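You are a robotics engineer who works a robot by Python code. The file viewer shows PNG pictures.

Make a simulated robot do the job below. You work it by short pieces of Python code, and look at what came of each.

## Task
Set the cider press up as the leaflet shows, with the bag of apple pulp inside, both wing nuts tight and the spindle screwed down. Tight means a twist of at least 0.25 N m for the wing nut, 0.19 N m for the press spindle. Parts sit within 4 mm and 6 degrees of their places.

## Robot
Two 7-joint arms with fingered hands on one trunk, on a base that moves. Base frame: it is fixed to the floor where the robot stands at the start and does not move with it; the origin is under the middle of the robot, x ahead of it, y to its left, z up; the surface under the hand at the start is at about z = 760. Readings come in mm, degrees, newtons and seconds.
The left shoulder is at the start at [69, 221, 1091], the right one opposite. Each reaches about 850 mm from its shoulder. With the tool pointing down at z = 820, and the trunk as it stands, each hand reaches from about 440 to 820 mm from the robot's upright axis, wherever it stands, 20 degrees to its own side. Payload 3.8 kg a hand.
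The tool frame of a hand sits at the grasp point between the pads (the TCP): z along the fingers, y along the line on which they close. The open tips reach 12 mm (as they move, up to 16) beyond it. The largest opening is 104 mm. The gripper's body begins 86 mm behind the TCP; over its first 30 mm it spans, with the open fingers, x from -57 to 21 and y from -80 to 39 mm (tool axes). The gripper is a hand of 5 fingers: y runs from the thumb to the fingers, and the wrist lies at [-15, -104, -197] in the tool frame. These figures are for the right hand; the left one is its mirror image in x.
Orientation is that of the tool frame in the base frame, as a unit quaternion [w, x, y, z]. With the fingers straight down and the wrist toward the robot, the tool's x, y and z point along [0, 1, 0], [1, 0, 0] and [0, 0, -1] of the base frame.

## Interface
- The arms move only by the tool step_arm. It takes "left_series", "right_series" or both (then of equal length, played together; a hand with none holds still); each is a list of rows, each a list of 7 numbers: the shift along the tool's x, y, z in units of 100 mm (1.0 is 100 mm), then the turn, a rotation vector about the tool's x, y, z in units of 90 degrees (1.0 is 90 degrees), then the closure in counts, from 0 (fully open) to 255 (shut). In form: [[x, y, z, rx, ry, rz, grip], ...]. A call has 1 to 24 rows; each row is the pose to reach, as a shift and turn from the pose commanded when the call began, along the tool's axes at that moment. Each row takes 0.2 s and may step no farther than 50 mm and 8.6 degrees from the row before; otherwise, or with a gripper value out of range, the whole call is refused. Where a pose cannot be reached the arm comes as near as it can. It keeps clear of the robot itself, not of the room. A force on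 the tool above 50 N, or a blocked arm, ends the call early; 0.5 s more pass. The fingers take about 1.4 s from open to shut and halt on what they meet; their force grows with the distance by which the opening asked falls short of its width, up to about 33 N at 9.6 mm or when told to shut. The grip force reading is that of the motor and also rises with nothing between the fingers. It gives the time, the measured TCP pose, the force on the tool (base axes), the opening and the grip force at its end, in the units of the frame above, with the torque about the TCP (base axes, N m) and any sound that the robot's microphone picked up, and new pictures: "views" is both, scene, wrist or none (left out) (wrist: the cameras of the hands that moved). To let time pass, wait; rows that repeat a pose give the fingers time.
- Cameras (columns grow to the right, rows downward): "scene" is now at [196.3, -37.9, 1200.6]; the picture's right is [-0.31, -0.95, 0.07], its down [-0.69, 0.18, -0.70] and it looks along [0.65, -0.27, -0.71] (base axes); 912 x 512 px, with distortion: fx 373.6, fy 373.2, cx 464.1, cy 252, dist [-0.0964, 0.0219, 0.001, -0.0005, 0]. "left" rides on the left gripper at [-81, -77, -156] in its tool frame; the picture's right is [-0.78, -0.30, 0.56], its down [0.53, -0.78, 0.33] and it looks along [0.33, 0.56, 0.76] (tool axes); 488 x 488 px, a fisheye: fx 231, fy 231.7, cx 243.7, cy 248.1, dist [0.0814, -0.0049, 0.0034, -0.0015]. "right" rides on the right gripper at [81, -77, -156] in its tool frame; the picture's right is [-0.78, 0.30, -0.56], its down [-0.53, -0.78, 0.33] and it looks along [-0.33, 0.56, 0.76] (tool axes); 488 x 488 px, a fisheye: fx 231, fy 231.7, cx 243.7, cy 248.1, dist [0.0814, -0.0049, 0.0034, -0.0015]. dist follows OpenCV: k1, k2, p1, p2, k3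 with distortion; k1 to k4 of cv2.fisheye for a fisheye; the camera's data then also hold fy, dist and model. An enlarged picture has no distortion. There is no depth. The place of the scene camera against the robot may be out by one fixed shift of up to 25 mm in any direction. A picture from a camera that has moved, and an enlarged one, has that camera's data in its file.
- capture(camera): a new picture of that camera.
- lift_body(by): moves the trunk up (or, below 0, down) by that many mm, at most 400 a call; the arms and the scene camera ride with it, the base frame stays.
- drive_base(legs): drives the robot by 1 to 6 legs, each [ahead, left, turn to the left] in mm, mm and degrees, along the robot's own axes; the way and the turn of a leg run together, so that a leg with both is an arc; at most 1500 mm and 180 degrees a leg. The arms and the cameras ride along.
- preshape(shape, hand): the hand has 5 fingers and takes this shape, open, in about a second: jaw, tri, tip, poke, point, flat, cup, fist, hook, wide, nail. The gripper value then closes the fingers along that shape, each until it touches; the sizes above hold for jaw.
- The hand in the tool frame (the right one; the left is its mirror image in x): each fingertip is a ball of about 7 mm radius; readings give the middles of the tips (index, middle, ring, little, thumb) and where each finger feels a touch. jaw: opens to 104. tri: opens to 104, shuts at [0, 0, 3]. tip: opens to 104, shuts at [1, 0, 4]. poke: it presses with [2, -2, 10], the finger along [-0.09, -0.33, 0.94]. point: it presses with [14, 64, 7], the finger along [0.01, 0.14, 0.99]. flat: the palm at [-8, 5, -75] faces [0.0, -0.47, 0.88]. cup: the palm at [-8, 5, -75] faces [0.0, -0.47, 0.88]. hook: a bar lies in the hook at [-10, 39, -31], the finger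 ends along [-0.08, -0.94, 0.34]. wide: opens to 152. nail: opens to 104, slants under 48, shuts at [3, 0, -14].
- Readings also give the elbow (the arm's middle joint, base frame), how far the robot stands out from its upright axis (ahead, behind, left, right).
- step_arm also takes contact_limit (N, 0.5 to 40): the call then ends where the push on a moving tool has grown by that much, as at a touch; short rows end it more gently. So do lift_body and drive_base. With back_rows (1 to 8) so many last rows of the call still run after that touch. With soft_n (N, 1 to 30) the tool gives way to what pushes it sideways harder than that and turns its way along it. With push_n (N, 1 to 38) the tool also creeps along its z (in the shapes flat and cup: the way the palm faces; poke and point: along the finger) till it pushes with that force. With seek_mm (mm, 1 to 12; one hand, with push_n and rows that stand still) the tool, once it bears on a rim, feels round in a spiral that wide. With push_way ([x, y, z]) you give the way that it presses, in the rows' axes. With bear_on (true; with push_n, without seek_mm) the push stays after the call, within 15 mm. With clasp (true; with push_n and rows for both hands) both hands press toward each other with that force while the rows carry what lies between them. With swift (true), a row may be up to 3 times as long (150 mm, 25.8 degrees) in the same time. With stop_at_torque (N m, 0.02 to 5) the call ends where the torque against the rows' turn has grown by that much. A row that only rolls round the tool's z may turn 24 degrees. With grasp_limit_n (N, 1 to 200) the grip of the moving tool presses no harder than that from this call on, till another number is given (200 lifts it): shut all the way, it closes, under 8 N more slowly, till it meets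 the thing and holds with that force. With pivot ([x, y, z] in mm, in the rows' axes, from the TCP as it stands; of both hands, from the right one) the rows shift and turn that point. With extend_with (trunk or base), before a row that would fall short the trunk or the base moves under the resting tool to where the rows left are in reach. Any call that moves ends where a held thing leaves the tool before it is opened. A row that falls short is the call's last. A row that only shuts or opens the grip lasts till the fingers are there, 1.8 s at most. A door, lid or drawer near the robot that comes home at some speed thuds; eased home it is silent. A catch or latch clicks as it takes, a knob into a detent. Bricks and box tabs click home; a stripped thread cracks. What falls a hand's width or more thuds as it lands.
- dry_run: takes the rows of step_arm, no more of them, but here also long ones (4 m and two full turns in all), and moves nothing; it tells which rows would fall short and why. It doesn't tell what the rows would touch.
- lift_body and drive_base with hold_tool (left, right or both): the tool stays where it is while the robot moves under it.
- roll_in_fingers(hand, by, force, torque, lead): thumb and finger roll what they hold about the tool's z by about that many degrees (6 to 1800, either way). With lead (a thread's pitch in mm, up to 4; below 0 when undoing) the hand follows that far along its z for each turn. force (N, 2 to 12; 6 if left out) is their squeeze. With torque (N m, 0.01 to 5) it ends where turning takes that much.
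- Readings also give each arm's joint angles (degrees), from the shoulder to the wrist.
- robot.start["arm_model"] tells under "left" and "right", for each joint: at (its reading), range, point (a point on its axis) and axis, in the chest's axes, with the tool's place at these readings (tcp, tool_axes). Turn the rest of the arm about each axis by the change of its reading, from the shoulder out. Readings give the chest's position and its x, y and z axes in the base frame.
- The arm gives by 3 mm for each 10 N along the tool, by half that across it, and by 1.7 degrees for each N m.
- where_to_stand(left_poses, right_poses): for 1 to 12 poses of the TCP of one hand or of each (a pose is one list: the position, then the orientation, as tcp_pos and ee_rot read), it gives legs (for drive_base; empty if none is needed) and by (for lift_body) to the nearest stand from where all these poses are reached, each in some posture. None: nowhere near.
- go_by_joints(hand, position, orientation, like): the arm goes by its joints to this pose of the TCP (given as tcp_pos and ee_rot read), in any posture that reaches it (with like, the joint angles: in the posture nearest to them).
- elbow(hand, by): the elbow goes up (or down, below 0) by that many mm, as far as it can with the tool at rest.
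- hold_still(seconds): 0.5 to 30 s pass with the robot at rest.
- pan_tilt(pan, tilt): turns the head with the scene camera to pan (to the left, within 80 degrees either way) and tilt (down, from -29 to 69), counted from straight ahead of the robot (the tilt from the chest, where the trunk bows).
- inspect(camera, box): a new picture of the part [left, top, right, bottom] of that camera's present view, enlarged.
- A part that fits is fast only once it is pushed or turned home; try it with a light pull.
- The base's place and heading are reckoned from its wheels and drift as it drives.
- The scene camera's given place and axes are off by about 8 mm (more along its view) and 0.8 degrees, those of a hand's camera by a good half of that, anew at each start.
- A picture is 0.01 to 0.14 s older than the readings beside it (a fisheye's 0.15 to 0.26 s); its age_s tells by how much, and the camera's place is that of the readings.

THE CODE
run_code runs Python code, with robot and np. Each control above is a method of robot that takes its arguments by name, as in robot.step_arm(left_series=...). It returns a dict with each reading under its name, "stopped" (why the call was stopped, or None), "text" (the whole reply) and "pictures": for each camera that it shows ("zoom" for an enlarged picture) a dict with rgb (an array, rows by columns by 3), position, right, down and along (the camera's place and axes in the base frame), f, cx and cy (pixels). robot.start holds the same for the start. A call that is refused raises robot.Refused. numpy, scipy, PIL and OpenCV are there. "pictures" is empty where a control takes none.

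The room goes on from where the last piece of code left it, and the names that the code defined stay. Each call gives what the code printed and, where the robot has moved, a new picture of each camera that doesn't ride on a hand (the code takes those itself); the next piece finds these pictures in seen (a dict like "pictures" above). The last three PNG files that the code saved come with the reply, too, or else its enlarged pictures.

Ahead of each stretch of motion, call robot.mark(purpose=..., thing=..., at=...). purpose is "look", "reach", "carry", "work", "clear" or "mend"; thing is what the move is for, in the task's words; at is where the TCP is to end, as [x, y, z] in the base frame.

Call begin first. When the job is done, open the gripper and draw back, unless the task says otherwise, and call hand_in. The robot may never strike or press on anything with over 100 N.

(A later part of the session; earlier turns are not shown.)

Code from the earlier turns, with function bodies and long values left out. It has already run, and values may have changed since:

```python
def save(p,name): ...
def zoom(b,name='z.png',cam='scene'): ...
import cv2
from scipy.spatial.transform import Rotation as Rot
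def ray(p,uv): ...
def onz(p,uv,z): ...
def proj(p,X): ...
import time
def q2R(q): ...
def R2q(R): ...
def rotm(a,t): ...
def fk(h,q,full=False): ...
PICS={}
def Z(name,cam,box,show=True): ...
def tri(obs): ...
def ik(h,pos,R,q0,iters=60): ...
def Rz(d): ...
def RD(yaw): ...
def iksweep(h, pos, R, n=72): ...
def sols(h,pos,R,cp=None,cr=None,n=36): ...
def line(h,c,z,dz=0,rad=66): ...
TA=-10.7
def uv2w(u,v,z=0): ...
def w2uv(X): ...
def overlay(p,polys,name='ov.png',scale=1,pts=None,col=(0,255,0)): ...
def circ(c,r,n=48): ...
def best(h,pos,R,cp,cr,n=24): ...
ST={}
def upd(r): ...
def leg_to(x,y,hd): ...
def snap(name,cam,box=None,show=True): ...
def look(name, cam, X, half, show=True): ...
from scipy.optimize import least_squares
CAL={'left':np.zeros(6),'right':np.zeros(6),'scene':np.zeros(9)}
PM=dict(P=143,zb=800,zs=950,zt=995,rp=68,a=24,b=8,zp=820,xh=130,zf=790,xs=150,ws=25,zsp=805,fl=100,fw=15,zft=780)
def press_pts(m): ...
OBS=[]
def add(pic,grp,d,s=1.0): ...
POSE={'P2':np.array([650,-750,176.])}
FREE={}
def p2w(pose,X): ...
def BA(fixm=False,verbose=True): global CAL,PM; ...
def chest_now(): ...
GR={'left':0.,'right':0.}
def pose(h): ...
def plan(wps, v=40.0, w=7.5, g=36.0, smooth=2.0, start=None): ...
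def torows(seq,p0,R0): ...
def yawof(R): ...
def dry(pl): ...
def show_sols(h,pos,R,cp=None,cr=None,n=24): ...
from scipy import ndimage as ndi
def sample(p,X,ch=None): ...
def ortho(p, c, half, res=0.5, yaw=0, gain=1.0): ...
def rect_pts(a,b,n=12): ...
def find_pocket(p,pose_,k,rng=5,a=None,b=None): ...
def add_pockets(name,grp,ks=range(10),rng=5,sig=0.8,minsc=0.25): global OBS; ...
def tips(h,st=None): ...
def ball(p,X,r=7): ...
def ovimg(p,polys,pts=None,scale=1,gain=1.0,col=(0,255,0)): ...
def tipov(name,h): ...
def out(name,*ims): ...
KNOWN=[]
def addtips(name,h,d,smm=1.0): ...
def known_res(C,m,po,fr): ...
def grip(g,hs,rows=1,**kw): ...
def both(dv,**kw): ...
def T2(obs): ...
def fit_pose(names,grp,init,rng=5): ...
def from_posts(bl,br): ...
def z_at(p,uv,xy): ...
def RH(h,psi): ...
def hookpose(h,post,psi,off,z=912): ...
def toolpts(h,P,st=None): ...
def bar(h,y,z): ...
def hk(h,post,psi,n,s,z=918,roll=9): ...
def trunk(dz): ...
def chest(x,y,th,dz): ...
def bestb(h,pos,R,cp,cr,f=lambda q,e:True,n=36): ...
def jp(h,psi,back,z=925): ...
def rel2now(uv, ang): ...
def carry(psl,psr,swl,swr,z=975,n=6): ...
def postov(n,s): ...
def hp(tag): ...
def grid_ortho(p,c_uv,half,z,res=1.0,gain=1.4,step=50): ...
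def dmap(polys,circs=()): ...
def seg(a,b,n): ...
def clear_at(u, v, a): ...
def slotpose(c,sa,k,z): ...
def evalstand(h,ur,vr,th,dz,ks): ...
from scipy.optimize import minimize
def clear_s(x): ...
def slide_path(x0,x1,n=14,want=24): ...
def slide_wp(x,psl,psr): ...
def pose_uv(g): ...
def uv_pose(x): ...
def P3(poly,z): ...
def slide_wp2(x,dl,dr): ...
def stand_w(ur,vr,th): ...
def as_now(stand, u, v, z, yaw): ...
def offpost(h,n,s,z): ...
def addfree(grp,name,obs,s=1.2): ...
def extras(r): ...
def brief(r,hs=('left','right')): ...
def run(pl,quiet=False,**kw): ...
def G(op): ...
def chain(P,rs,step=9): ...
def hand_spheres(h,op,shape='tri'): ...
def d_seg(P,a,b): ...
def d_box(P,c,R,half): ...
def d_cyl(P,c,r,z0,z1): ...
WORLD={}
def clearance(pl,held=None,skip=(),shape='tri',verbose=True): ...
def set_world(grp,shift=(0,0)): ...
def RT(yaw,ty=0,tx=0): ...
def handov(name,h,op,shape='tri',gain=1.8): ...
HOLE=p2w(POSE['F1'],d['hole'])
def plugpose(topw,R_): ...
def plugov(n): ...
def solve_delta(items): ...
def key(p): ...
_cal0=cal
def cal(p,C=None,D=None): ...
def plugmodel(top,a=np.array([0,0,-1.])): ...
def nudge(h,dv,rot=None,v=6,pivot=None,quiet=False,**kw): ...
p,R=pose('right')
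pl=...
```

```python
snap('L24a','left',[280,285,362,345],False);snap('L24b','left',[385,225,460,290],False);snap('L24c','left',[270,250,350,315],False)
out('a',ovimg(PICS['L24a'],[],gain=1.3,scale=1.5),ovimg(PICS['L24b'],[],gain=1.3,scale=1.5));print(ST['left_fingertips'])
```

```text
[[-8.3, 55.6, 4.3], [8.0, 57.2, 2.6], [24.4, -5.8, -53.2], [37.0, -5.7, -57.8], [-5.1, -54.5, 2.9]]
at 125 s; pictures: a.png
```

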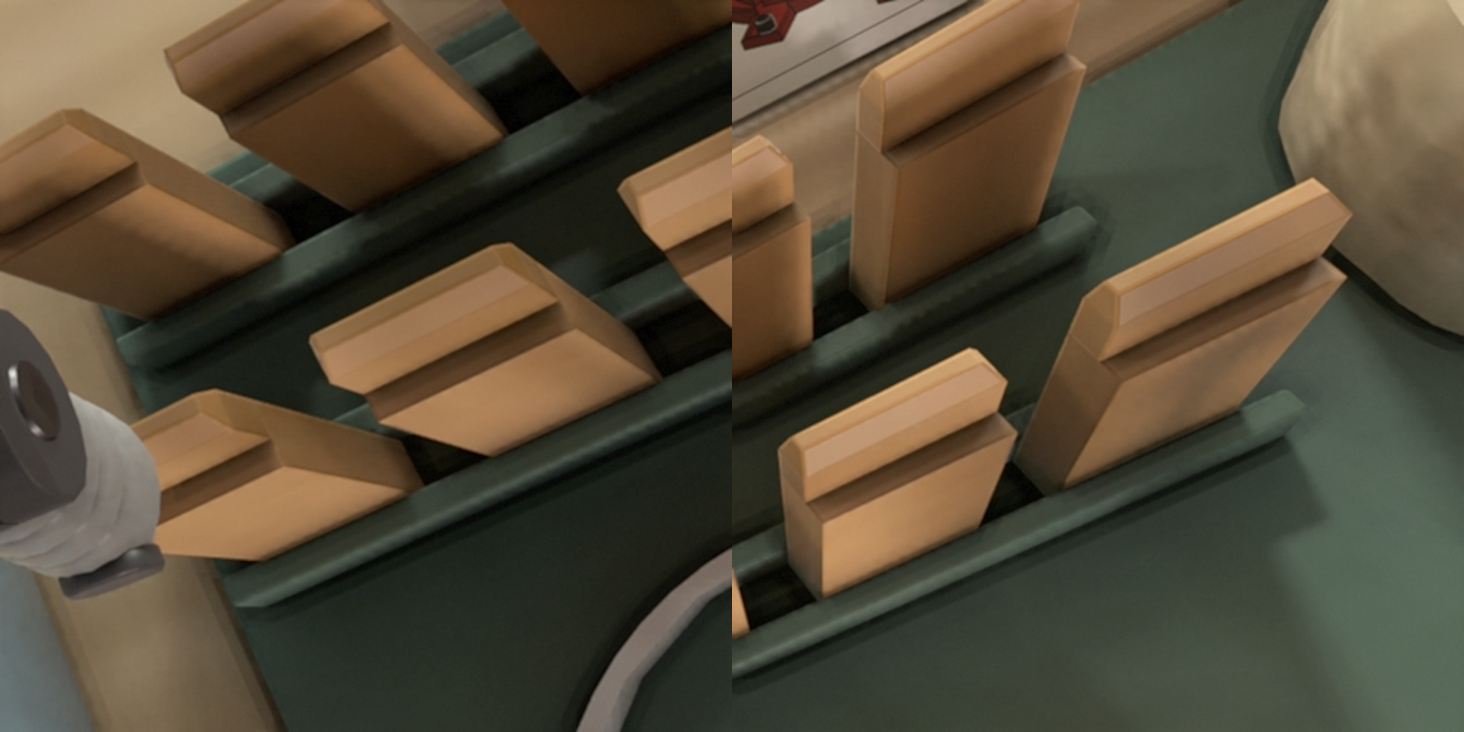

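```python
A=lambda x,y:((x+0.5)/1.5-0.5,(y+0.5)/1.5-0.5);B=lambda x,y:A(x-732,y)
tb={'f1R':[('S24a',(328,263)),('L24a',A(281,466))],'f2L':[('S24a',(387,261)),('L24a',A(382,423))],'f2R':[('S24a',(507,257)),('L24a',A(573,327))],
'f2in':[('S24a',(513,247)),('L24a',A(560,302))],'f2back':[('S24a',(521,231)),('L24a',A(555,270))],'f2tL':[('S24a',(358,174)),('L24a',A(313,343))],'f2tR':[('S24a',(464,170)),('L24a',A(495,248))],
'f2botL':[('S24a',(536,437)),('L24a',A(492,456))],'f2botR':[('S24a',(641,433)),('L24a',A(655,381))],
'b1R':[('S24a',(405,142)),('L24a',A(143,184))],'b2L':[('S24a',(462,139)),('L24a',A(231,137))],'b2R':[('S24a',(574,136)),('L24a',A(401,45))],
'f4L':[('S24b',(279,250)),('L24b',B(822,517))],'f4R':[('S24b',(398,247)),('L24b',B(1015,434))],'f5L':[('S24b',(457,244)),('L24b',B(1120,378))],'f5R':[('S24b',(578,241)),('L24b',B(1344,278))],
'f5in':[('S24b',(459,234)),('L24b',B(1101,361))],'f5tL':[('S24b',(442,157)),('L24b',B(1117,284))],'f5tR':[('S24b',(550,154)),('L24b',B(1312,180))],'b5L':[('S24b',(494,125)),('L24b',B(897,166))],'b5R':[('S24b',(608,122)),('L24b',B(1084,68))]}
SX={}
for n,o in tb.items():
    X,e=T2(o);SX[n]=X;print(n,w2uv(X),e[0].round(2))
c=cal(PICS['L24b']);zs_=SX['f5L'][2]
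for n,uv in(('front',B(1120,378)),('in',B(1101,361)),('back',B(1070,333))): print(n,w2uv(onz(c,uv,zs_)))
print(z_at(c,B(1116,330),SX['f5in']))
```

```text
f1R [609.27 243.85 866.2 ] 1.23
f2L [608.48 224.47 867.22] 0.99
f2R [609.92 189.13 866.14] 1.04
f2in [614.17 188.92 866.2 ] 0.97
f2back [618.47 186.76 868.61] 0.91
f2tL [619.82 223.49 890.75] 1.19
f2tR [620.2  191.07 891.24] 0.45
f2botL [608.36 224.52 785.86] 0.98
f2botR [609.13 188.96 785.55] 1.22
b1R [665.14 245.17 865.62] 0.96
b2L [664.69 225.57 866.59] 0.81
b2R [665.31 189.89 865.82] 1.03
f4L [611.15 115.65 866.77] 0.53
f4R [610.78  79.9  866.39] 1.25
f5L [611.44  61.45 866.91] 0.63
f5R [611.42  25.27 866.33] 1.16
f5in [615.45  61.71 867.22] 0.64
f5tL [620.65  58.87 892.41] 0.52
f5tR [622.23  27.75 891.21] 0.4
b5L [666.46  62.5  867.2 ] 0.24
b5R [666.73  26.22 866.34] 0.8
front [610.98  61.93 866.91]
in [615.03  62.11 866.91]
back [621.86  62.37 866.91]
883.2491753021477
at 125 s; pictures: none, as the robot has not moved
```

```python
RA=TA+0.7   # heading of the rack
def rackpos(row,col):
    # bottom centre of a stave in the rack
    return uv2w(614.3+0.66*col+55.7*row,261.5-54.53*col+0.9*row,766.4)
def slot(grp,k):
    po=POSE[grp];a=po[2]+36*k
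    return p2w(po,Rz(36*k)@[PM['rp'],0,PM['zp']]),(a-180+180)%360-180
gp=rackpos(0,0)+Rz(RA)@[2,0,113]
print('pick');show_sols('left',gp+[0,0,70],RD(RA),n=18)
for k in(7,5):
    c_,y_=slot('F1',k);print(k,y_);show_sols('left',c_+[0,0,120],RD(y_),n=18)
print(ST['left_joint angles'],ST['trunk travel left (down, up)'])
```

```text
pick
   [  37   30   25  109   28 -108   -6] elbow [340. 162. 897.] 7
   [ 29  46  20 109  44 -98   6] elbow [315. 233. 928.] 17
   [ 20  62  17 109  57 -87  16] elbow [292. 288. 982.] 28
   [  20   62   17  109 -123   87 -164] elbow [292. 288. 982.] 8
   [  3  78  23 109  69 -73  23] elbow [ 274.  322. 1054.] 35
   [   3   78   23  109 -111   73 -157] elbow [ 274.  322. 1054.] 15
   [ 51  97 -36 109  80 -58  27] elbow [ 263.  330. 1134.] 35
   [  51   97  -36  109 -100   58 -153] elbow [ 263.  330. 1134.] 19
   [ 20 112 -17 109  92 -43  29] elbow [ 261.  310. 1213.] 35
   [  20  112  -17  109  -88   43 -151] elbow [ 261.  310. 1213.] 21
   [ 10 129 -19 109 109 -28  24] elbow [ 267.  267. 1281.] 18
   [  10  129  -19  109  -71   28 -156] elbow [ 267.  267. 1281.] 16
   [  1 145 -23 109 146 -15  -1] elbow [ 282.  204. 1330.] 2
   [ 163    6  142  109 -107  -28  -86] elbow [ 327.   52. 1350.] 5
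   [163   6 142 109  73  28  94] elbow [ 327.   52. 1350.] 5
   [151  -7 131 109 -91 -44 -90] elbow [ 352.  -19. 1319.] 16
   [151  -7 131 109  89  44  90] elbow [ 352.  -19. 1319.] 16
   [137 -16 118 109 -79 -59 -89] elbow [ 375.  -74. 1265.] 7
   [137 -16 118 109 101  59  91] elbow [ 375.  -74. 1265.] 7
   [120 -22 102 109 -68 -74 -84] elbow [ 393. -108. 1193.] 1
   [120 -22 102 109 112  74  96] elbow [ 393. -108. 1193.] 1
   [102 -23  84 109 -57 -87 -77] elbow [ 404. -116. 1113.] 0
   [102 -23  84 109 123  87 103] elbow [ 404. -116. 1113.] 0
   [ 84 -19  67 109 -43 -99 -67] elbow [ 406.  -96. 1034.] 4
   [ 84 -19  67 109 137  99 113] elbow [ 406.  -96. 1034.] 4
   [  69  -10   53  109  -27 -108  -54] elbow [400. -53. 966.] 7
   [ 69 -10  53 109 153 108 126] elbow [400. -53. 966.] 7
   [  56    1   41  109   -9 -113  -39] elbow [385.  10. 917.] 2
   [  46   15   32  109   10 -113  -22] elbow [365.  85. 893.] 2
7 -44.32882608984957
   [  50  -15  -28  100    2 -104    9] elbow [322. -92. 906.] 8
   [  59   -2  -39  100   20 -102   24] elbow [376. -44. 928.] 13
   [  59   -2  -39  100 -160  102 -156] elbow [376. -44. 928.] 4
   [ 70  10 -52 100  35 -95  37] elbow [420.  -3. 973.] 20
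   [  70   10  -52  100 -145   95 -143] elbow [420.  -3. 973.] 19
   [ 85  18 -67 100  49 -85  47] elbow [ 449.   28. 1037.] 30
   [  85   18  -67  100 -131   85 -133] elbow [ 449.   28. 1037.] 30
   [101  22 -85 100  61 -73  56] elbow [ 458.   43. 1110.] 42
   [ 101   22  -85  100 -119   73 -124] elbow [ 458.   43. 1110.] 42
   [ 118   21 -103  100   73  -60   62] elbow [ 447.   42. 1185.] 44
   [ 118   21 -103  100 -107   60 -118] elbow [ 447.   42. 1185.] 44
   [ 134   15 -120  100   84  -46   65] elbow [ 417.   25. 1252.] 27
   [ 134   15 -120  100  -96   46 -115] elbow [ 417.   25. 1252.] 27
   [ 147    5 -134  100   99  -31   65] elbow [ 372.   -8. 1304.] 13
   [ 147    5 -134  100  -81   31 -115] elbow [ 372.   -8. 1304.] 13
   [ 158   -7 -145  100  124  -18   52] elbow [ 317.  -51. 1334.] 2
   [ 158   -7 -145  100  -56   18 -128] elbow [ 317.  -51. 1334.] 2
5 -116.32882608984957
   [  78  -18    4   48   27 -109  -73] elbow [ 391. -115. 1026.] 5
   [  78  -18    4   48 -153  109  107] elbow [ 391. -115. 1026.] 5
   [  79  -10  -13   48   47 -104  -66] elbow [ 409.  -86. 1025.] 11
   [  79  -10  -13   48 -133  104  114] elbow [ 409.  -86. 1025.] 11
   [ 82  -2 -31  48  67 -98 -62] elbow [ 426.  -58. 1036.] 17
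   [  82   -2  -31   48 -113   98  118] elbow [ 426.  -58. 1036.] 17
   [ 88   5 -49  48  85 -91 -60] elbow [ 440.  -35. 1058.] 24
   [ 88   5 -49  48 -95  91 120] elbow [ 440.  -35. 1058.] 24
   [ 95   9 -68  48 104 -83 -61] elbow [ 448.  -19. 1087.] 32
   [ 95   9 -68  48 -76  83 119] elbow [ 448.  -19. 1087.] 32
   [104  11 -88  48 123 -76 -64] elbow [ 450.  -13. 1121.] 34
   [104  11 -88  48 -57  76 116] elbow [ 450.  -13. 1121.] 34
   [ 112   10 -108   48  143  -70  -69] elbow [ 445.  -16. 1154.] 21
   [ 112   10 -108   48  -37   70  111] elbow [ 445.  -16. 1154.] 33
   [ 120    6 -127   48  -16   67  103] elbow [ 435.  -29. 1184.] 20
   [ 126    0 -145   48    6   66   95] elbow [ 420.  -50. 1207.] 2
[-42.2, 94.3, 71.4, 104.1, 80.7, -73.4, 26.9] [-188.0, 268.0]
at 125 s; pictures: none, as the robot has not moved
```

```python
INRACK={(r_,c_) for r_ in(0,1) for c_ in range(5)};PLACED=set();RSH=np.zeros(3);PG='F1'
def stave_d(P,bot,a): return d_box(P,bot+[0,0,62.5],Rz(a),np.array([5.5,17.75,62.5]))
def set_staves():
    WORLD['rack']=lambda P:np.min([stave_d(P,rackpos(*k)+RSH,RA) for k in INRACK]+[np.full(len(P),999)],0)
    WORLD['placed']=lambda P:np.min([stave_d(P,slot(PG,k)[0]-[0,0,24],slot(PG,k)[1]) for k in PLACED]+[np.full(len(P),999)],0)
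set_staves()
HS=(8,np.array([[x,-2,z,6] for x in(-12,0,12) for z in np.arange(-6,108,11.3)]))
def pickpose(rc,dz=0): return rackpos(*rc)+RSH+Rz(RA)@[2,0,113+dz],RD(RA)
def slotpose(k,above):
    c_,y_=slot(PG,k);return c_+Rz(y_)@[2,0,113+above],RD(y_)
h='left';rc=(0,0);k=5
Wp=[{h:(*pickpose(rc,70),G(40))},{h:(*pickpose(rc,0),G(30))}]
Wc=[{h:(*pickpose(rc,140),None)},{h:(uv2w(600,-120,1030),RD(-90),None)},{h:(*slotpose(k,70),None)},{h:(*slotpose(k,-24),None)}]
INRACK.discard(rc);clearance(plan(Wp));dry(plan(Wp+Wc));
```

```text
clear: l-rack 7@9[ -9  33 -14] | l-tub 32@9[ 42   8 -38] | l-leaflet 108@1[ -9  63 -14] | l-spindle 190@9[ -90  -90 -175] | l-beam 241@9[ -1 -30 -17]
29 rows; every row is in reach
left fingertips at the last pose, as now bent (base frame): [[565.0, -402.0, 910.0], [580.0, -412.0, 909.0], [623.0, -360.0, 967.0], [634.0, -364.0, 973.0], [621.0, -302.0, 911.0]]
at 125 s; pictures: scene
```

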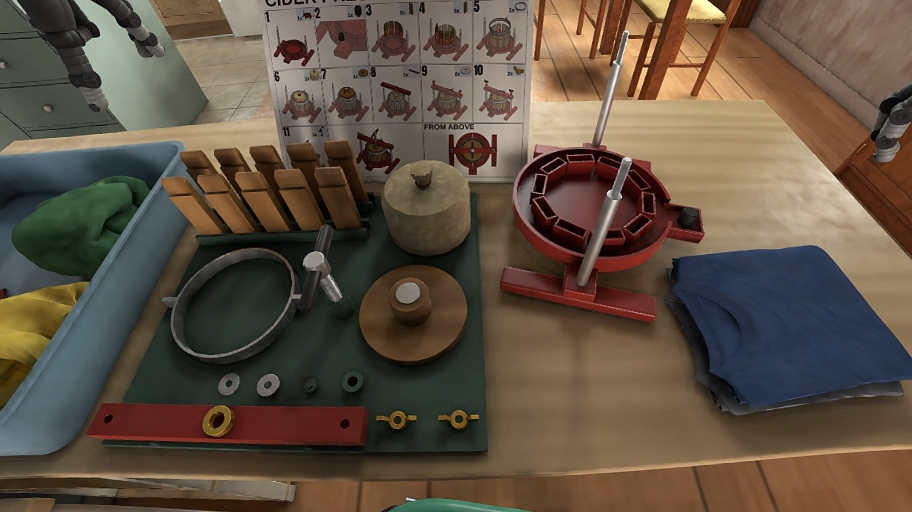

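```python
def stave_lines(bot,R):
    w=17.75;L=[]
    def P(pts): return np.array(bot)+np.array(pts,float)@R.T
    # stave axes: x toward the flat (inner) face, y across, z up
    L.append(P([(-5.5,w,0),(-5.5,-w,0),(5.5,-w,0),(5.5,w,0),(-5.5,w,0)]))
    L.append(P([(-5.5,w,100),(-5.5,-w,100),(-1.5,-w,100),(-1.5,w,100),(-5.5,w,100)]))
    for s in(1,-1): L.append(P([(-5.5,s*w,0),(-5.5,s*w,100)]));L.append(P([(-1.5,s*w,100),(-1.5,s*w,117),(3.5,s*16,125)]))
    L.append(P([(3.5,16,125),(3.5,-16,125)]))
    return L
robot.mark(purpose='reach',thing='stave',at=[float(a) for a in pickpose(rc)[0]])
run(plan([{h:(*pickpose(rc,80),G(44))},{h:(*pickpose(rc,34),G(32)),'v':25}]))
bot=rackpos(*rc)+RSH
p=look('L25','left',bot+[0,0,85],55,False)
out('a',ovimg(cal(p),stave_lines(bot,Rz(RA)),gain=1.3,scale=1.5))
```

```text
t=127.3 stopped=None
 left: [653.8 142.2 914.5] yaw -9.8 z[ 0. -0. -1.] F[-0.9, 0.3, 0.7] T[0.04, 0.01, 0.0] open 31.3 gf 0.0 q[-47  85  61 110  72 -60  28] elb[ 259  334 1094]
at 127 s; pictures: scene, a.png
```

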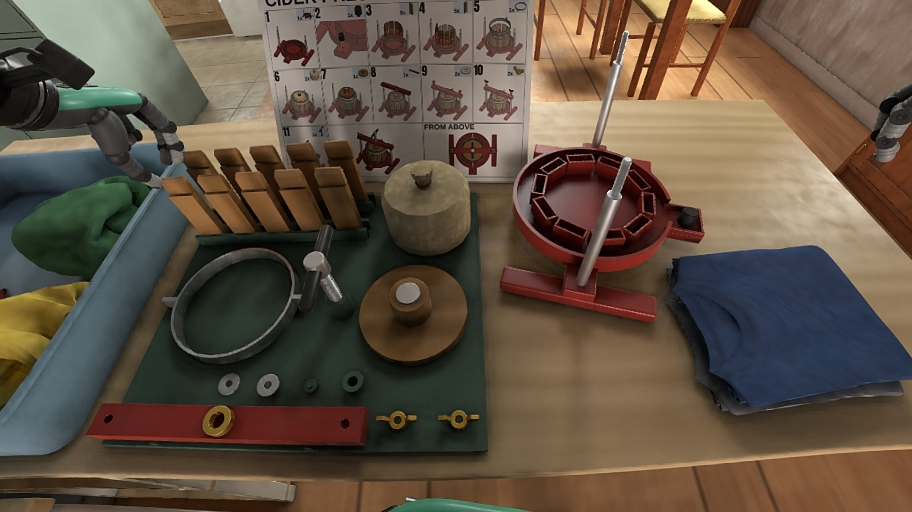

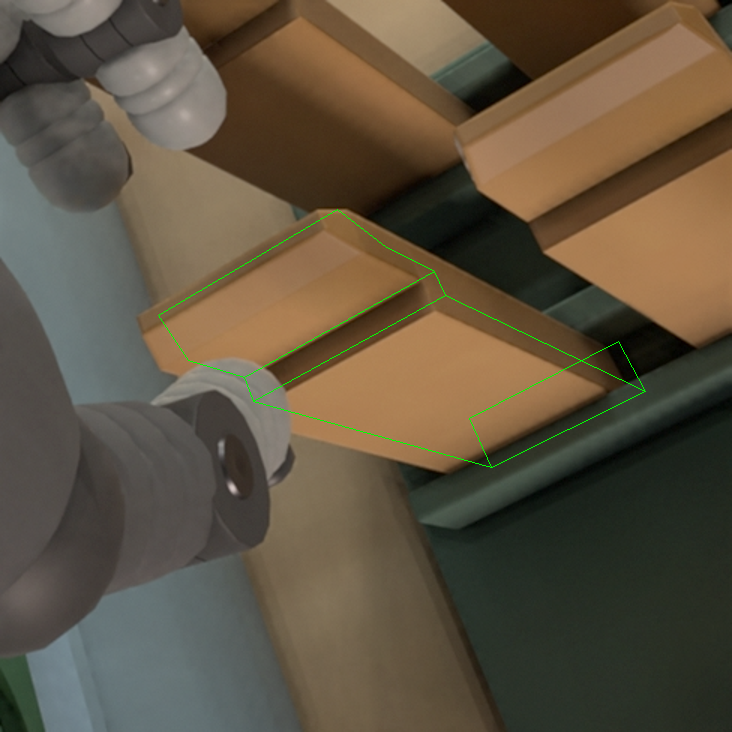

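```python
def grads(p,sig=1.0):
    k=('g',sig)
    src=PICS.get(p.get('name'),p)
    im=np.log(p['rgb'].astype(np.float32)+12)
    return ndi.gaussian_filter(im,(sig,sig,0),order=(0,1,0)),ndi.gaussian_filter(im,(sig,sig,0),order=(1,0,0))
def edge_samples(segs,step=2.5):
    P=[];T=[]
    for a,b in segs:
        a=np.array(a,float);b=np.array(b,float);L=np.linalg.norm(b-a);n=max(2,int(L/step))
        for t in (np.arange(n)+0.5)/n: P.append(a+(b-a)*t);T.append((b-a)/L)
    return np.array(P),np.array(T)
def unoccluded(p,X,h,op,extra=1.5,shape='tri'):
    S=hand_spheres(h,op,shape);S=S[S[:,2]>-120];C=toolpts(h,S[:,:3],p['st']);o=p['position']
    v=X-o;L=np.linalg.norm(v,axis=1);v=v/L[:,None];t=(C-o)@v.T;dd=np.sqrt(np.maximum(((C-o)**2).sum(1)[:,None]-t**2,0))
    return ~((dd<S[:,3:]+extra)&(t<L+3)&(t>0)).any(0)
def edge_score(p,G_,X,T,cap=0.25):
    uv=proj(p,X);t=proj(p,X+T)-uv;t/=np.linalg.norm(t,axis=1,keepdims=True)+1e-9
    g=[ndi.map_coordinates(G_[0][...,c],[uv[:,1],uv[:,0]],order=1)*-t[:,1]+ndi.map_coordinates(G_[1][...,c],[uv[:,1],uv[:,0]],order=1)*t[:,0] for c in range(3)]
    m=np.sqrt(np.mean(np.square(g),0));return np.sqrt(m+1e-5)
def stave_segs(side,bottom=False,head=True):
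    w=17.75;s=side;z0=0 if bottom else 22
    S=[((-5.5,w,100),(-5.5,-w,100)),((-5.5,s*w,z0+1),(-5.5,s*w,100)),((5.5,s*w,z0+1),(5.5,s*w,116)),((-5.5,-s*w,z0+1),(-5.5,-s*w,100))]
    if head: S+=[((-1.5,w,100),(-1.5,-w,100)),((5.3,15,124.7),(5.3,-15,124.7)),((-1.5,-s*w,101),(-1.5,-s*w,116))]
    return S
def fit_rack(name,h,rc,op,rng=6,show=True):
    p=cal(PICS[name]);bot=rackpos(*rc)+RSH;R=Rz(RA);side=np.sign(((p['position']-bot)@R)[1])
    P,T=edge_samples(stave_segs(side));X=bot+P@R.T;T=T@R.T;ok=unoccluded(p,X,h,op,4);X=X[ok];T=T[ok]
    G2=grads(p,2.0);G1=grads(p,1.0);g=np.arange(-rng,rng+.01,0.5)
    sc=[(edge_score(p,G2,X+[a,b,0],T).mean(),a,b) for a in g for b in g];s0=max(sc)
    f=lambda x:-edge_score(p,G1,bot+(X-bot)@Rz(x[3]).T+x[:3],T).mean()+2e-4*x[2]**2+1e-3*x[3]**2
    x0=np.array([s0[1],s0[2],0,0.]);s=minimize(f,x0,method='Nelder-Mead',options=dict(initial_simplex=np.r_[[x0],x0+np.diag([.5,.5,1.5,.7])],xatol=.02,fatol=1e-5))
    print('rack fit',s.x,'score %.3f'%-s.fun,'(median %.3f)'%np.median([a[0] for a in sc]),len(X))
    return s.x,ovimg(p,stave_lines(bot+s.x[:3],Rz(RA+s.x[3])),gain=1.3)
x,im=fit_rack('L25','left',rc,32);out('a',cv2.resize(im,None,fx=1.5,fy=1.5))
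```

```text
rack fit [-6.63 -1.21  3.47 -1.57] score 0.382 (median 0.127) 114
at 127 s; pictures: a.png
```

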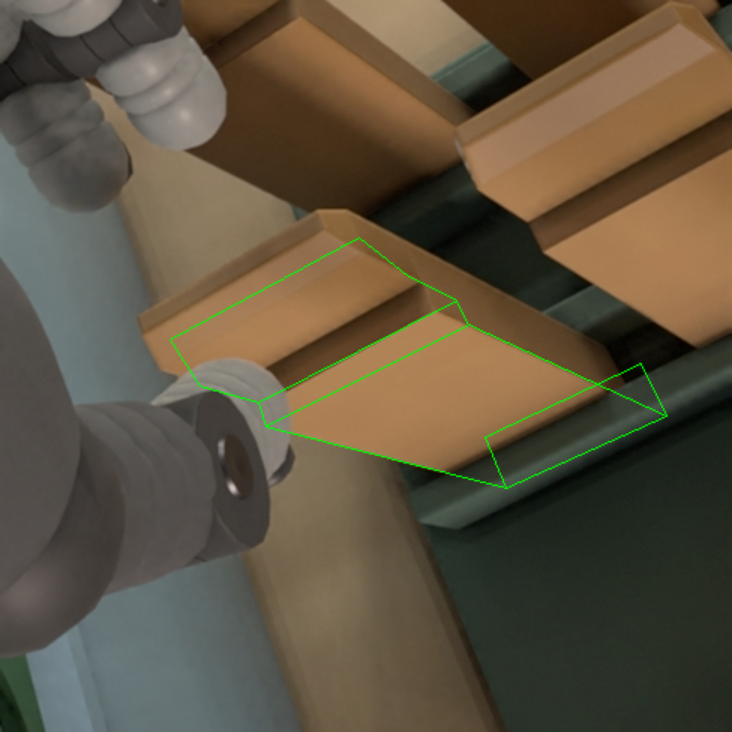

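```python
def edge_resp(p,G_,X,T):
    uv=proj(p,X);t=proj(p,X+T)-uv;t/=np.linalg.norm(t,axis=1,keepdims=True)+1e-9
    return np.array([ndi.map_coordinates(G_[0][...,c],[uv[:,1],uv[:,0]],order=1)*-t[:,1]+ndi.map_coordinates(G_[1][...,c],[uv[:,1],uv[:,0]],order=1)*t[:,0] for c in range(3)]).T
def seg_samples(segs,step=2.0):
    P=[];T=[];I=[]
    for i,sg in enumerate(segs):
        a,t=edge_samples([sg],step);P.append(a);T.append(t);I.append(np.full(len(a),i))
    return np.concatenate(P),np.concatenate(T),np.concatenate(I)
def seg_score(p,G_,X,T,I,k=0.03):
    g=edge_resp(p,G_,X,T);m=np.sqrt((g**2).mean(1));v=m/(m+k)
    n=np.bincount(I);return (np.bincount(I,v)/np.maximum(n,6)).sum()/max(1,(n>0).sum())
def fit_rack(name,h,rc,op,rng=6):
    p=cal(PICS[name]);bot=rackpos(*rc)+RSH;R=Rz(RA);side=np.sign(((p['position']-bot)@R)[1])
    P,T,I=seg_samples(stave_segs(side));X=bot+P@R.T;T=T@R.T;ok=unoccluded(p,X,h,op,4);X=X[ok];T=T[ok];I=I[ok]
    G2=grads(p,2.0);G1=grads(p,1.0);g=np.arange(-rng,rng+.01,0.5)
    sc=[(seg_score(p,G2,X+[a,b,0],T,I,0.015),a,b) for a in g for b in g];s0=max(sc)
    f=lambda x:-seg_score(p,G1,bot+(X-bot)@Rz(x[3]).T+x[:3],T,I)+1e-3*x[2]**2+5e-3*x[3]**2
    x0=np.array([s0[1],s0[2],0,0.]);s=minimize(f,x0,method='Nelder-Mead',options=dict(initial_simplex=np.r_[[x0],x0+np.diag([.5,.5,1.5,.7])],xatol=.02,fatol=1e-5))
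    print('rack fit',s.x,'score %.3f'%-s.fun,'(coarse %.3f, median %.3f)'%(s0[0],np.median([a[0] for a in sc])),len(X))
    return s.x,ovimg(p,stave_lines(bot+s.x[:3],Rz(RA+s.x[3])),gain=1.3)
x,im=fit_rack('L25','left',rc,32);out('a',cv2.resize(im,None,fx=1.5,fy=1.5))
```

```text
rack fit [-2.7   1.6   5.09  0.24] score 0.706 (coarse 0.754, median 0.426) 142
at 127 s; pictures: a.png
```

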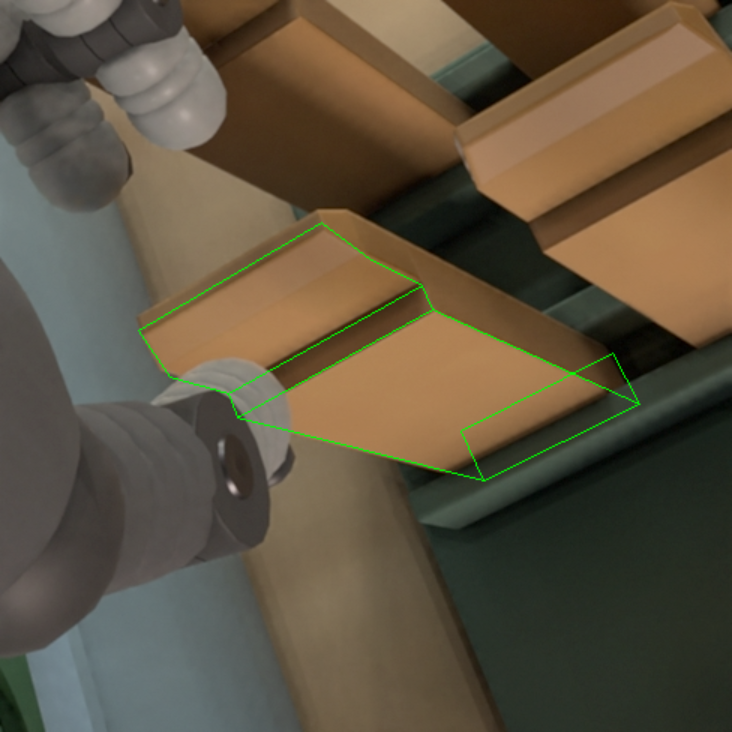

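```python
q=look('S25','scene',bot+[0,0,125],75,False);cq=cal(q)
out('a',ovimg(cq,stave_lines(bot,Rz(RA))+[ball(cq,X) for X in tips('left')[[0,1,4]]],gain=1.6))
out('b',cv2.resize(tipov('L25','left'),None,fx=1.5,fy=1.5));print(ST['left_fingertips'])
```

```text
[[-9.1, 23.3, 3.9], [8.9, 23.5, 3.9], [24.6, -7.5, -55.9], [36.3, -7.4, -61.9], [0.6, -23.6, 2.9]]
at 127 s; pictures: a.png, b.png
```

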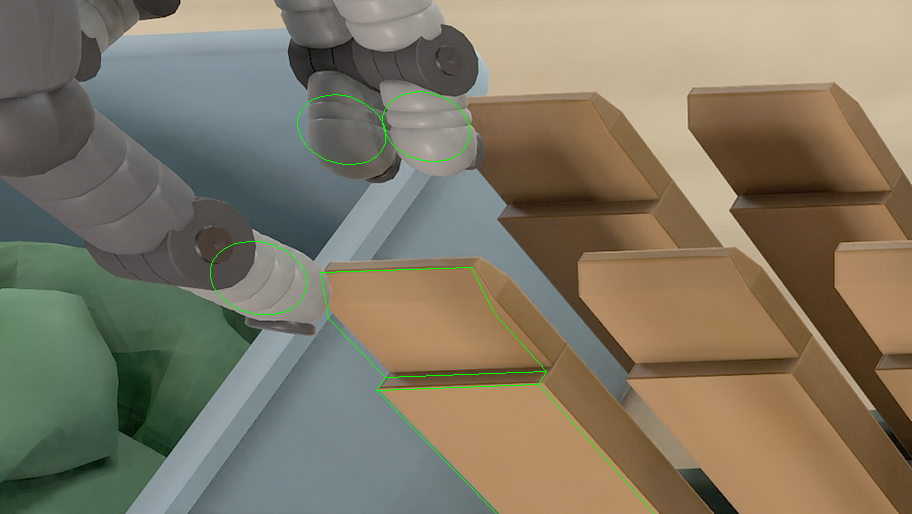

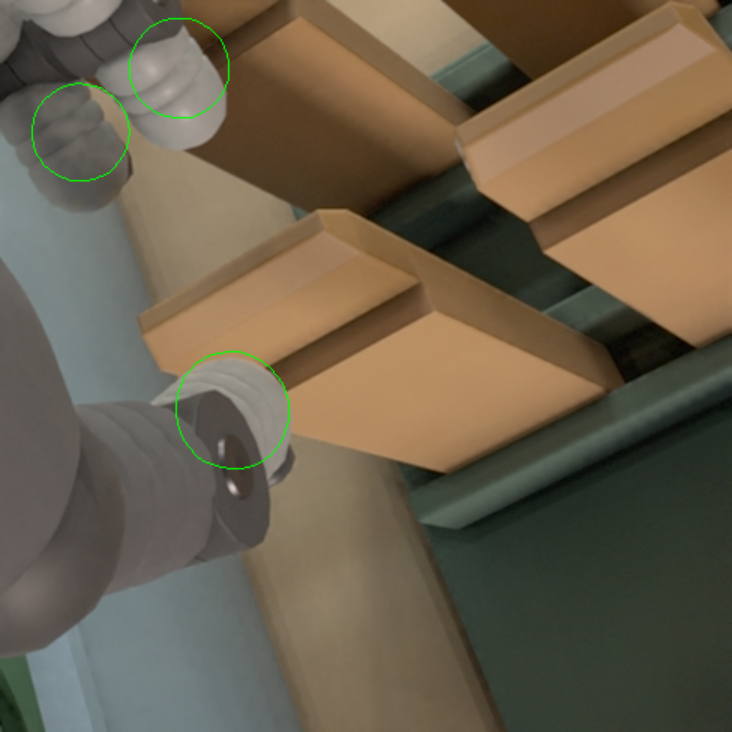

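```python
TIPOBS=[] # (pic, hand, tip index, uv, sigma mm)
for n,X,uv,s in KNOWN:
    st=PICS[n]['st'];c=[(np.linalg.norm(tips(h_,st)[i]-X),h_,i) for h_ in('left','right') for i in range(5)];_,h_,i=min(c);TIPOBS.append((n,h_,i,uv,0.8 if PICS[n]['cam']==h_ else 1.2))
TIPOBS+= [('L25','left',0,np.array(A(180,104)),0.7),('L25','left',1,np.array(A(81,165)),0.7),('L25','left',4,np.array(A(234,415)),0.9),
 ('S25','left',0,np.array((435,143.)),1.2),('S25','left',1,np.array((349,146.)),1.2),('S25','left',4,np.array((285,292.)),1.2),
 ('R18','right',0,np.array((229,116.)),0.7),('R18','right',1,np.array((297,160.)),0.7),('R18','right',4,np.array((178,372.)),1.2),('R20','right',0,np.array((185,162.)),0.9)]
for nm,o in tb.items():
    if nm in('f1R','f2L','f2R','b1R','b2L','b2R','f4L','f4R','f5L','f5R','b5L','b5R'): addfree('F1',nm,o,1.5)
add('L25','F1',dict(f1R=A(434,310),f2L=A(544,254)),1.2);add('S25','F1',dict(f1R=(541,383),f2L=(627,379),f2R=(793,374),b1R=(652,213),b2L=(730,210)),1.5)
def hkey(h,st): return (h,tuple(np.round(st[h+'_joint angles'],0)),tuple(np.round(np.array(st['robot x, y, heading'])/3)))
DP={}
def dp_apply(h,st,D):
    e=D.get(hkey(h,st))
    if e is None: return None
    return np.array(st[h+'_tcp_pos'])+q2R(st[h+'_ee_rot'])@[0,-77,-156],e[:3],Rot.from_rotvec(np.radians(e[3:])).as_matrix()
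def cal(p,C=None,D=None):
    q=_cal0(p,C)
    if D is not None and p['cam']!='scene':
        a=dp_apply(p['cam'],p['st'],D)
        if a is not None:
            c,t,Rr=a;q['position']=c+t+Rr@(q['position']-c)
            for k in('right','down','along'): q[k]=Rr@q[k]
    return q
def BA2(st=2.5,sr=0.25,verbose=True):
    mk=list(PM);pk=list(POSE);fk_=list(FREE)
    pics={}
    for o in OBS: pics.setdefault(o[0],[]).append(o)
    for n in pics:
        if PICS[n]['cam']!='scene': DP.setdefault(hkey(PICS[n]['cam'],PICS[n]['st']),np.zeros(6))
    for n,h_,*_ in TIPOBS:
        if PICS[n]['cam']!=h_: DP.setdefault(hkey(h_,PICS[n]['st']),np.zeros(6))
    dk=list(DP);tg={}
    for o in TIPOBS: tg.setdefault((o[0],o[1]),[]).append(o)
    x0=np.r_[CAL['left'],CAL['right'],CAL['scene'],[PM[k] for k in mk],np.ravel([POSE[k] for k in pk]),np.ravel([FREE[k] for k in fk_]),np.ravel([DP[k] for k in dk])]
    def un(x):
        C={'left':x[:6],'right':x[6:12],'scene':x[12:21]};i=21
        m=dict(zip(mk,x[i:i+len(mk)]));i+=len(mk)
        po={k:x[i+3*j:i+3*j+3] for j,k in enumerate(pk)};i+=3*len(pk)
        fr={k:x[i+3*j:i+3*j+3] for j,k in enumerate(fk_)};i+=3*len(fk_)
        return C,m,po,fr,{k:x[i+6*j:i+6*j+6] for j,k in enumerate(dk)}
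    def res(x,rep=False):
        C,m,po,fr,D=un(x);d=press_pts(m);o_=[];txt=[]
        for pn,ol in pics.items():
            X=[fr[(o[1],o[2])] if (o[1],o[2]) in fr else p2w(po[o[1]],d[o[2]]) for o in ol]
            e=proj(cal(PICS[pn],C,D),X)-np.array([o[3] for o in ol]);txt.append('%s %.1f'%(pn,np.sqrt((e**2).sum(1).mean())))
            o_.append((e/np.array([o[4] for o in ol])[:,None]).ravel())
        for (n,h_),ol in tg.items():
            p=cal(PICS[n],C,D);X=tips(h_,p['st'])[[o[2] for o in ol]];a=dp_apply(h_,p['st'],D)
            if a is not None: X=a[0]+a[1]+(X-a[0])@a[2].T
            v=ray(p,[o[3] for o in ol]);w=X-p['position'];e=w-v*(w*v).sum(1,keepdims=True)
            if rep: print(' tips',n,h_,np.round(e@q2R(p['st'][h_+'_ee_rot']),1).tolist())
            o_.append((e/np.array([o[4] for o in ol])[:,None]).ravel())
        for h_ in('left','right'): o_.append(C[h_]/[3,3,4,.35,.35,.35])
        o_.append(C['scene']/[5,5,8,.6,.6,.6,12,12,12])
        for k in dk: o_.append(D[k]/[st,st,st,sr,sr,sr])
        if rep: print(' | '.join(txt))
        return np.concatenate(o_)
    s=least_squares(res,x0,loss='soft_l1',f_scale=2.0,x_scale='jac',max_nfev=15)
    C,m,po,fr,D=un(s.x);CAL.update(C);PM.update(m);POSE.update(po);FREE.update(fr);DP.update(D)
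    if verbose:
        res(s.x,True)
        for k in C: print(k,C[k])
        print({k:round(float(v),1) for k,v in m.items()},po)
        for k in dk: print(k[0],np.array(k[1]).astype(int),D[k])
t0=time.time();BA2();print(time.time()-t0)
```

```text
tips L3t left [[0.8, -1.8, 1.0], [-0.3, -2.0, 1.7], [0.5, -1.7, 0.9], [1.5, -3.2, 0.1]]
 tips R3t right [[0.8, -0.6, 0.8], [0.3, -0.6, 0.6], [-0.5, -0.8, 0.2], [-0.1, -1.2, 0.2]]
 tips R3u left [[2.1, -3.6, 0.3], [1.0, -2.2, 1.6]]
 tips S3r right [[0.6, 0.2, 1.0], [-0.1, -0.2, 0.1], [-0.1, -0.1, 0.0], [0.7, 0.8, -0.3], [-0.7, -0.5, -0.6]]
 tips S3l left [[1.5, 0.4, -1.5], [-0.3, 0.2, -1.0], [0.1, -0.3, 1.0], [0.6, 0.3, -0.7]]
 tips S21 right [[-0.0, 2.4, -0.1], [-1.3, -0.1, -1.1]]
 tips R21 right [[-0.0, 0.0, -0.0], [-0.2, -0.3, 0.0]]
 tips L25 left [[-1.7, 3.3, -1.3], [-1.5, 3.2, -1.2], [0.6, -0.3, -0.2]]
 tips S25 left [[-2.1, 2.4, -0.3], [-2.3, 2.5, -0.1], [-0.2, 1.0, -0.9]]
 tips R18 right [[0.1, 0.8, -0.4], [0.5, 1.9, -0.9], [0.0, 1.8, -0.6]]
 tips R20 right [[-0.2, -1.1, 0.5]]
S2a 1.8 | S2b 2.0 | L2a 1.6 | R2a 0.7 | L2 2.9 | R2 1.3 | L3b 1.7 | R3b 0.7 | R3c 0.6 | L3a 0.7 | R3a 0.6 | S2c 1.2 | L4 1.3 | R4 1.2 | S17c 1.7 | R17c 0.9 | S17d 0.3 | S17a 0.5 | R17a 1.1 | L17b 1.2 | S17b 0.6 | R17b 1.0 | R21b 1.1 | R21 0.3 | S21 0.4 | R18 0.1 | S24a 0.8 | L24a 0.9 | S24b 1.1 | L24b 1.1 | L25 1.3 | S25 0.9
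left [-3.55  0.47 -4.94  0.3  -0.37 -0.23]
right [ 1.86 -0.95 -3.87 -0.48  0.31 -0.24]
scene [ 1.19  0.14  1.5  -0.11 -0.44  0.54 13.88 -4.42 -8.51]
{'P': 135.9, 'zb': 798.0, 'zs': 947.8, 'zt': 990.3, 'rp': 76.1, 'a': 21.3, 'b': 8.6, 'zp': 824.5, 'xh': 135.1, 'zf': 800.2, 'xs': 156.9, 'ws': 24.5, 'zsp': 807.4, 'fl': 99.6, 'fw': 14.1, 'zft': 781.3} {'P2': array([ 654.58, -723.62,  174.58]), 'F1': array([ 567.31, -421.22, -116.33])}
left [  91   16  -49  102   45 -115   58] [ 0.74  0.74 -0.56  0.15 -0.12 -0.02]
right [ 60 127 -29 134 109 -56  25] [-1.59 -1.4  -0.91  0.16  0.1  -0.1 ]
left [106   1 -58  39  40 -87  44] [ 0.04  2.09  1.57  0.17  0.04 -0.05]
right [109  29 -71  49  83 -74  -5] [-0.47  0.82  0.22 -0.01 -0.1  -0.08]
left [ 95   6 -63  48  38 -81  50] [ 1.35  1.41  1.13 -0.07 -0.13  0.01]
right [ 99  34 -75  56  83 -62  -3] [ 1.54 -0.1   3.24 -0.11  0.12 -0.01]
right [ 152   10 -104  110  116  -44   41] [-1.11 -0.04 -0.78 -0.09 -0.23  0.06]
left [-42  94  71 104  81 -73  27] [ 0.31 -0.33 -1.13 -0.05 -0.09  0.1 ]
right [ 102   64 -103   99   96  -40  -28] [-1.64 -0.27  0.09 -0.04  0.01 -0.07]
right [ 118   -2 -115  122   46  -52   78] [-0.74  0.12 -0.7  -0.    0.03  0.01]
left [-47  85  61 110  72 -60  28] [ 0.28 -2.19 -1.31 -0.21 -0.11  0.17]
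58.387752532958984
at 127 s; pictures: none, as the robot has not moved
```

```python
for n in('f1R','f2L','f2R','b1R','b2L','b2R','f4L','f4R','f5L','f5R','b5L','b5R'): print(n,w2uv(FREE[('F1',n)]))
set_world('F1');set_staves()
x,im=fit_rack('L25','left',rc,32)
YB={'left':1.2,'right':0.0}
def grab(h,rc,x,force=20):
    p,R=pickpose(rc);R=RD(RA);tgt=p+x[:3]*[1,1,0.7]+R@[0,YB[h],0]
    p0=pose(h)[0]
    run(plan([{h:(np.r_[tgt[:2],p0[2]-10],R,G(28))},{h:(tgt,R,G(24))}],v=15,smooth=1))
    r=grip(255,[h],2,grasp_limit_n=force);print(ST[h+'_fingertips'])
    return tgt
tgt=grab('left',rc,x)
p=look('L26','left',bot+[0,0,75],60,False);x2,im=fit_rack('L26','left',rc,8);out('a',cv2.resize(im,None,fx=1.5,fy=1.5))
```

```text
f1R [608.56 241.81 869.13]
f2L [608.35 223.13 869.48]
f2R [609.83 187.79 868.55]
b1R [664.14 242.93 868.88]
b2L [663.71 223.79 869.66]
b2R [664.65 188.51 868.62]
f4L [611.45 114.88 868.93]
f4R [611.32  79.34 868.29]
f5L [612.05  60.96 868.81]
f5R [612.22  24.95 868.01]
b5L [666.7   62.11 869.35]
b5R [667.26  26.03 868.24]
rack fit [-2.39  0.52  5.62  0.4 ] score 0.699 (coarse 0.738, median 0.427) 141
t=128.4 stopped=None
 left: [652.6 142.7 882.4] yaw -10.5 z[-0.01  0.01 -1.  ] F[-0.2, -0.2, -0.9] T[0.04, 0.03, 0.01] open 24.1 gf 0.1 q[-49  85  57 109  70 -55  28] elb[ 265  332 1092]
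t=129.9 stopped=None
 left: [652.9 142.7 882.4] yaw -10.3 z[-0.01  0.01 -1.  ] F[0.8, 0.2, 0.2] T[-0.04, -0.05, 0.07] open 0.3 gf 20.5 q[-49  85  57 110  70 -55  28] elb[ 265  332 1092]
 {'left_mean force': [0.24, -0.12, 0.15], 'left_touch': [[-10.9, 0.3, 4.7], [7.9, 0.6, 3.2], None, None, [-0.8, -6.1, 2.7]], 'right_mean force': [0.25, 0.06, 0.01]}
[[-10.7, 4.6, 5.1], [7.5, 6.1, 3.3], [25.5, -7.0, -58.4], [36.3, -8.3, -64.4], [-1.1, -11.2, 2.9]]
rack fit [-2.73 -0.57 -0.18  0.08] score 0.594 (coarse 0.696, median 0.422) 122
at 130 s; pictures: scene, a.png
```

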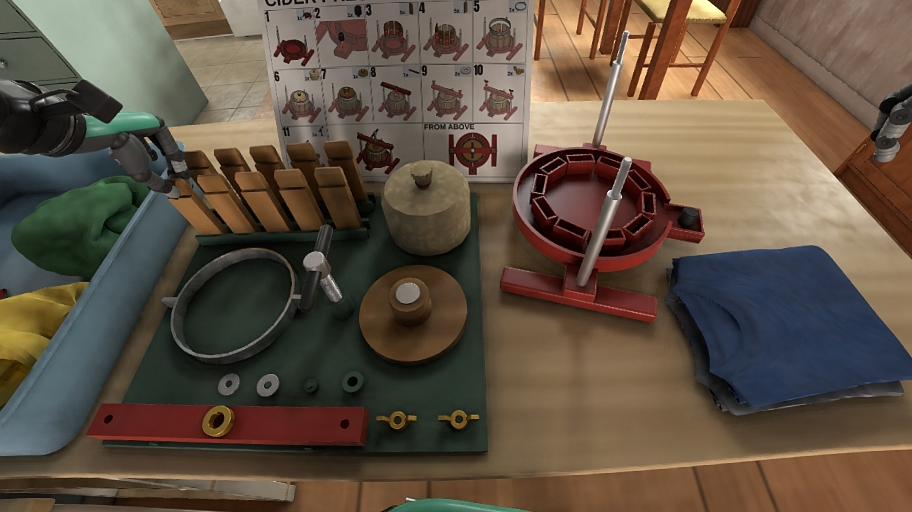

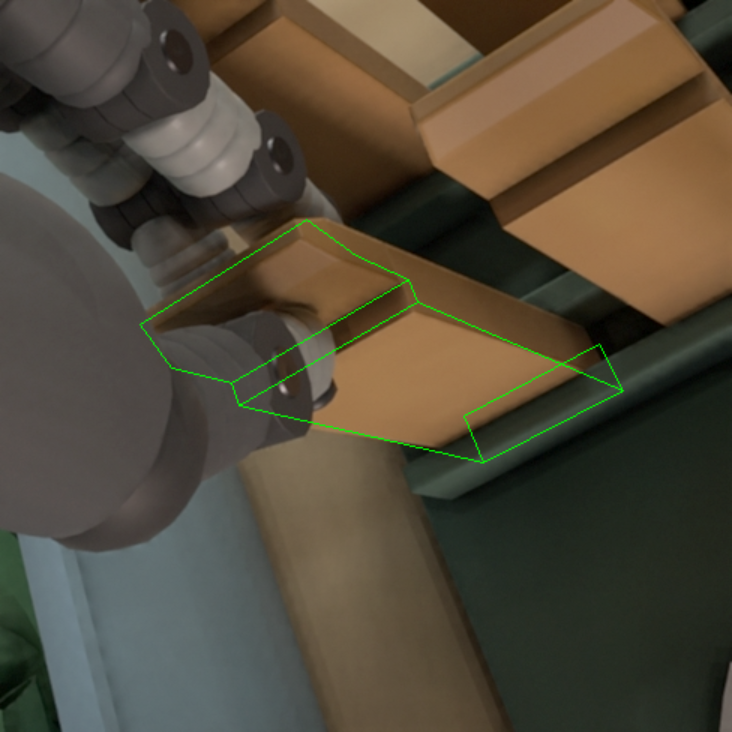

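```python
def held_model(h): return HS
p,R=pose(h);k=5
W=[{h:(p+[0,0,24],R,None),'v':14},{h:(p+[0,0,140],R,None)},{h:(uv2w(615,-110,1030),RD(slot(PG,k)[1]+12),None)},{h:(*slotpose(k,90),None)},{h:(*slotpose(k,14),None),'v':25}]
pl=plan(W,smooth=1.5);r=dry(pl);clearance(pl,HS)
```

```text
26 rows; every row is in reach
left fingertips at the last pose, as now bent (base frame): [[588.0, -354.0, 947.0], [605.0, -363.0, 949.0], [626.0, -359.0, 1011.0], [636.0, -363.0, 1017.0], [604.0, -344.0, 949.0]]
clear: l-tray 15@26[-12  -2 107] | l-rack 16@6[-12  -2 107] | l-bag 26@17[ 12  -2 107] | l-tub 36@1[ 42   8 -38] | l-spindle 65@14[-12  -2 107]
at 130 s; pictures: scene
```

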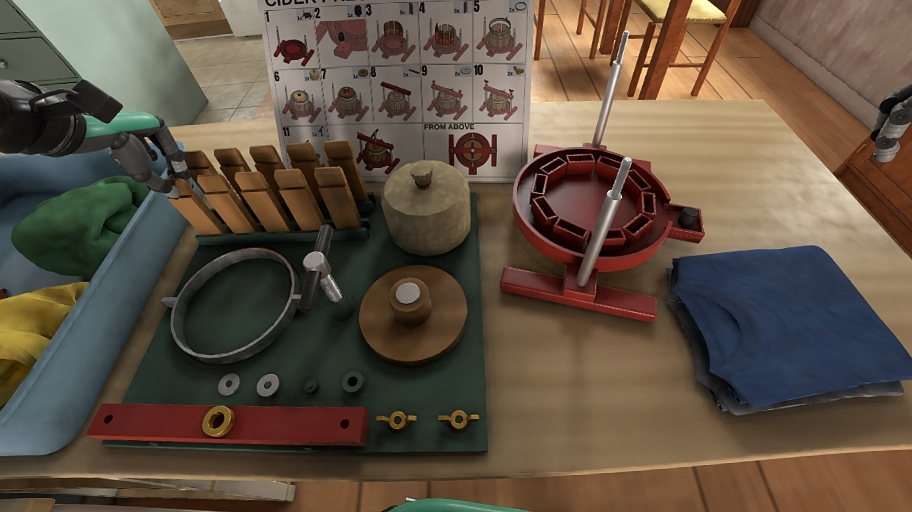

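```python
robot.mark(purpose='carry',thing='stave',at=[float(a) for a in slotpose(k,-24)[0]])
pl=plan(W,smooth=1.5,v=47,w=8.2);print(len(pl[h]))
r=run(pl)
sc_=slot(PG,k)[0]
p=look('L27','left',sc_+[0,0,45],62,False);p2=look('L27z','left',sc_+[0,0,8],40,False);q=look('S27','scene',sc_+[0,0,50],130,False)
out('a',ovimg(p,[],gain=1.3),ovimg(p2,[],gain=1.3));out('b',ovimg(q,[],gain=1.5))
```

```text
24
t=136.8 stopped=None
 left: [ 599.8 -356.2  952.5] yaw -116.2 z[ 0.   -0.01 -1.  ] F[-0.3, 0.1, -0.1] T[-0.01, 0.0, -0.04] open 0.0 gf 19.9 q[ 87   3 -46  48  82 -92 -60] elb[ 436  -38 1058]
 {'left_touch': [[-10.4, -0.4, 3.0], [7.1, 3.8, 2.7], None, None, [-1.2, -5.8, 3.1]]}
at 137 s; pictures: scene, a.png, b.png
```

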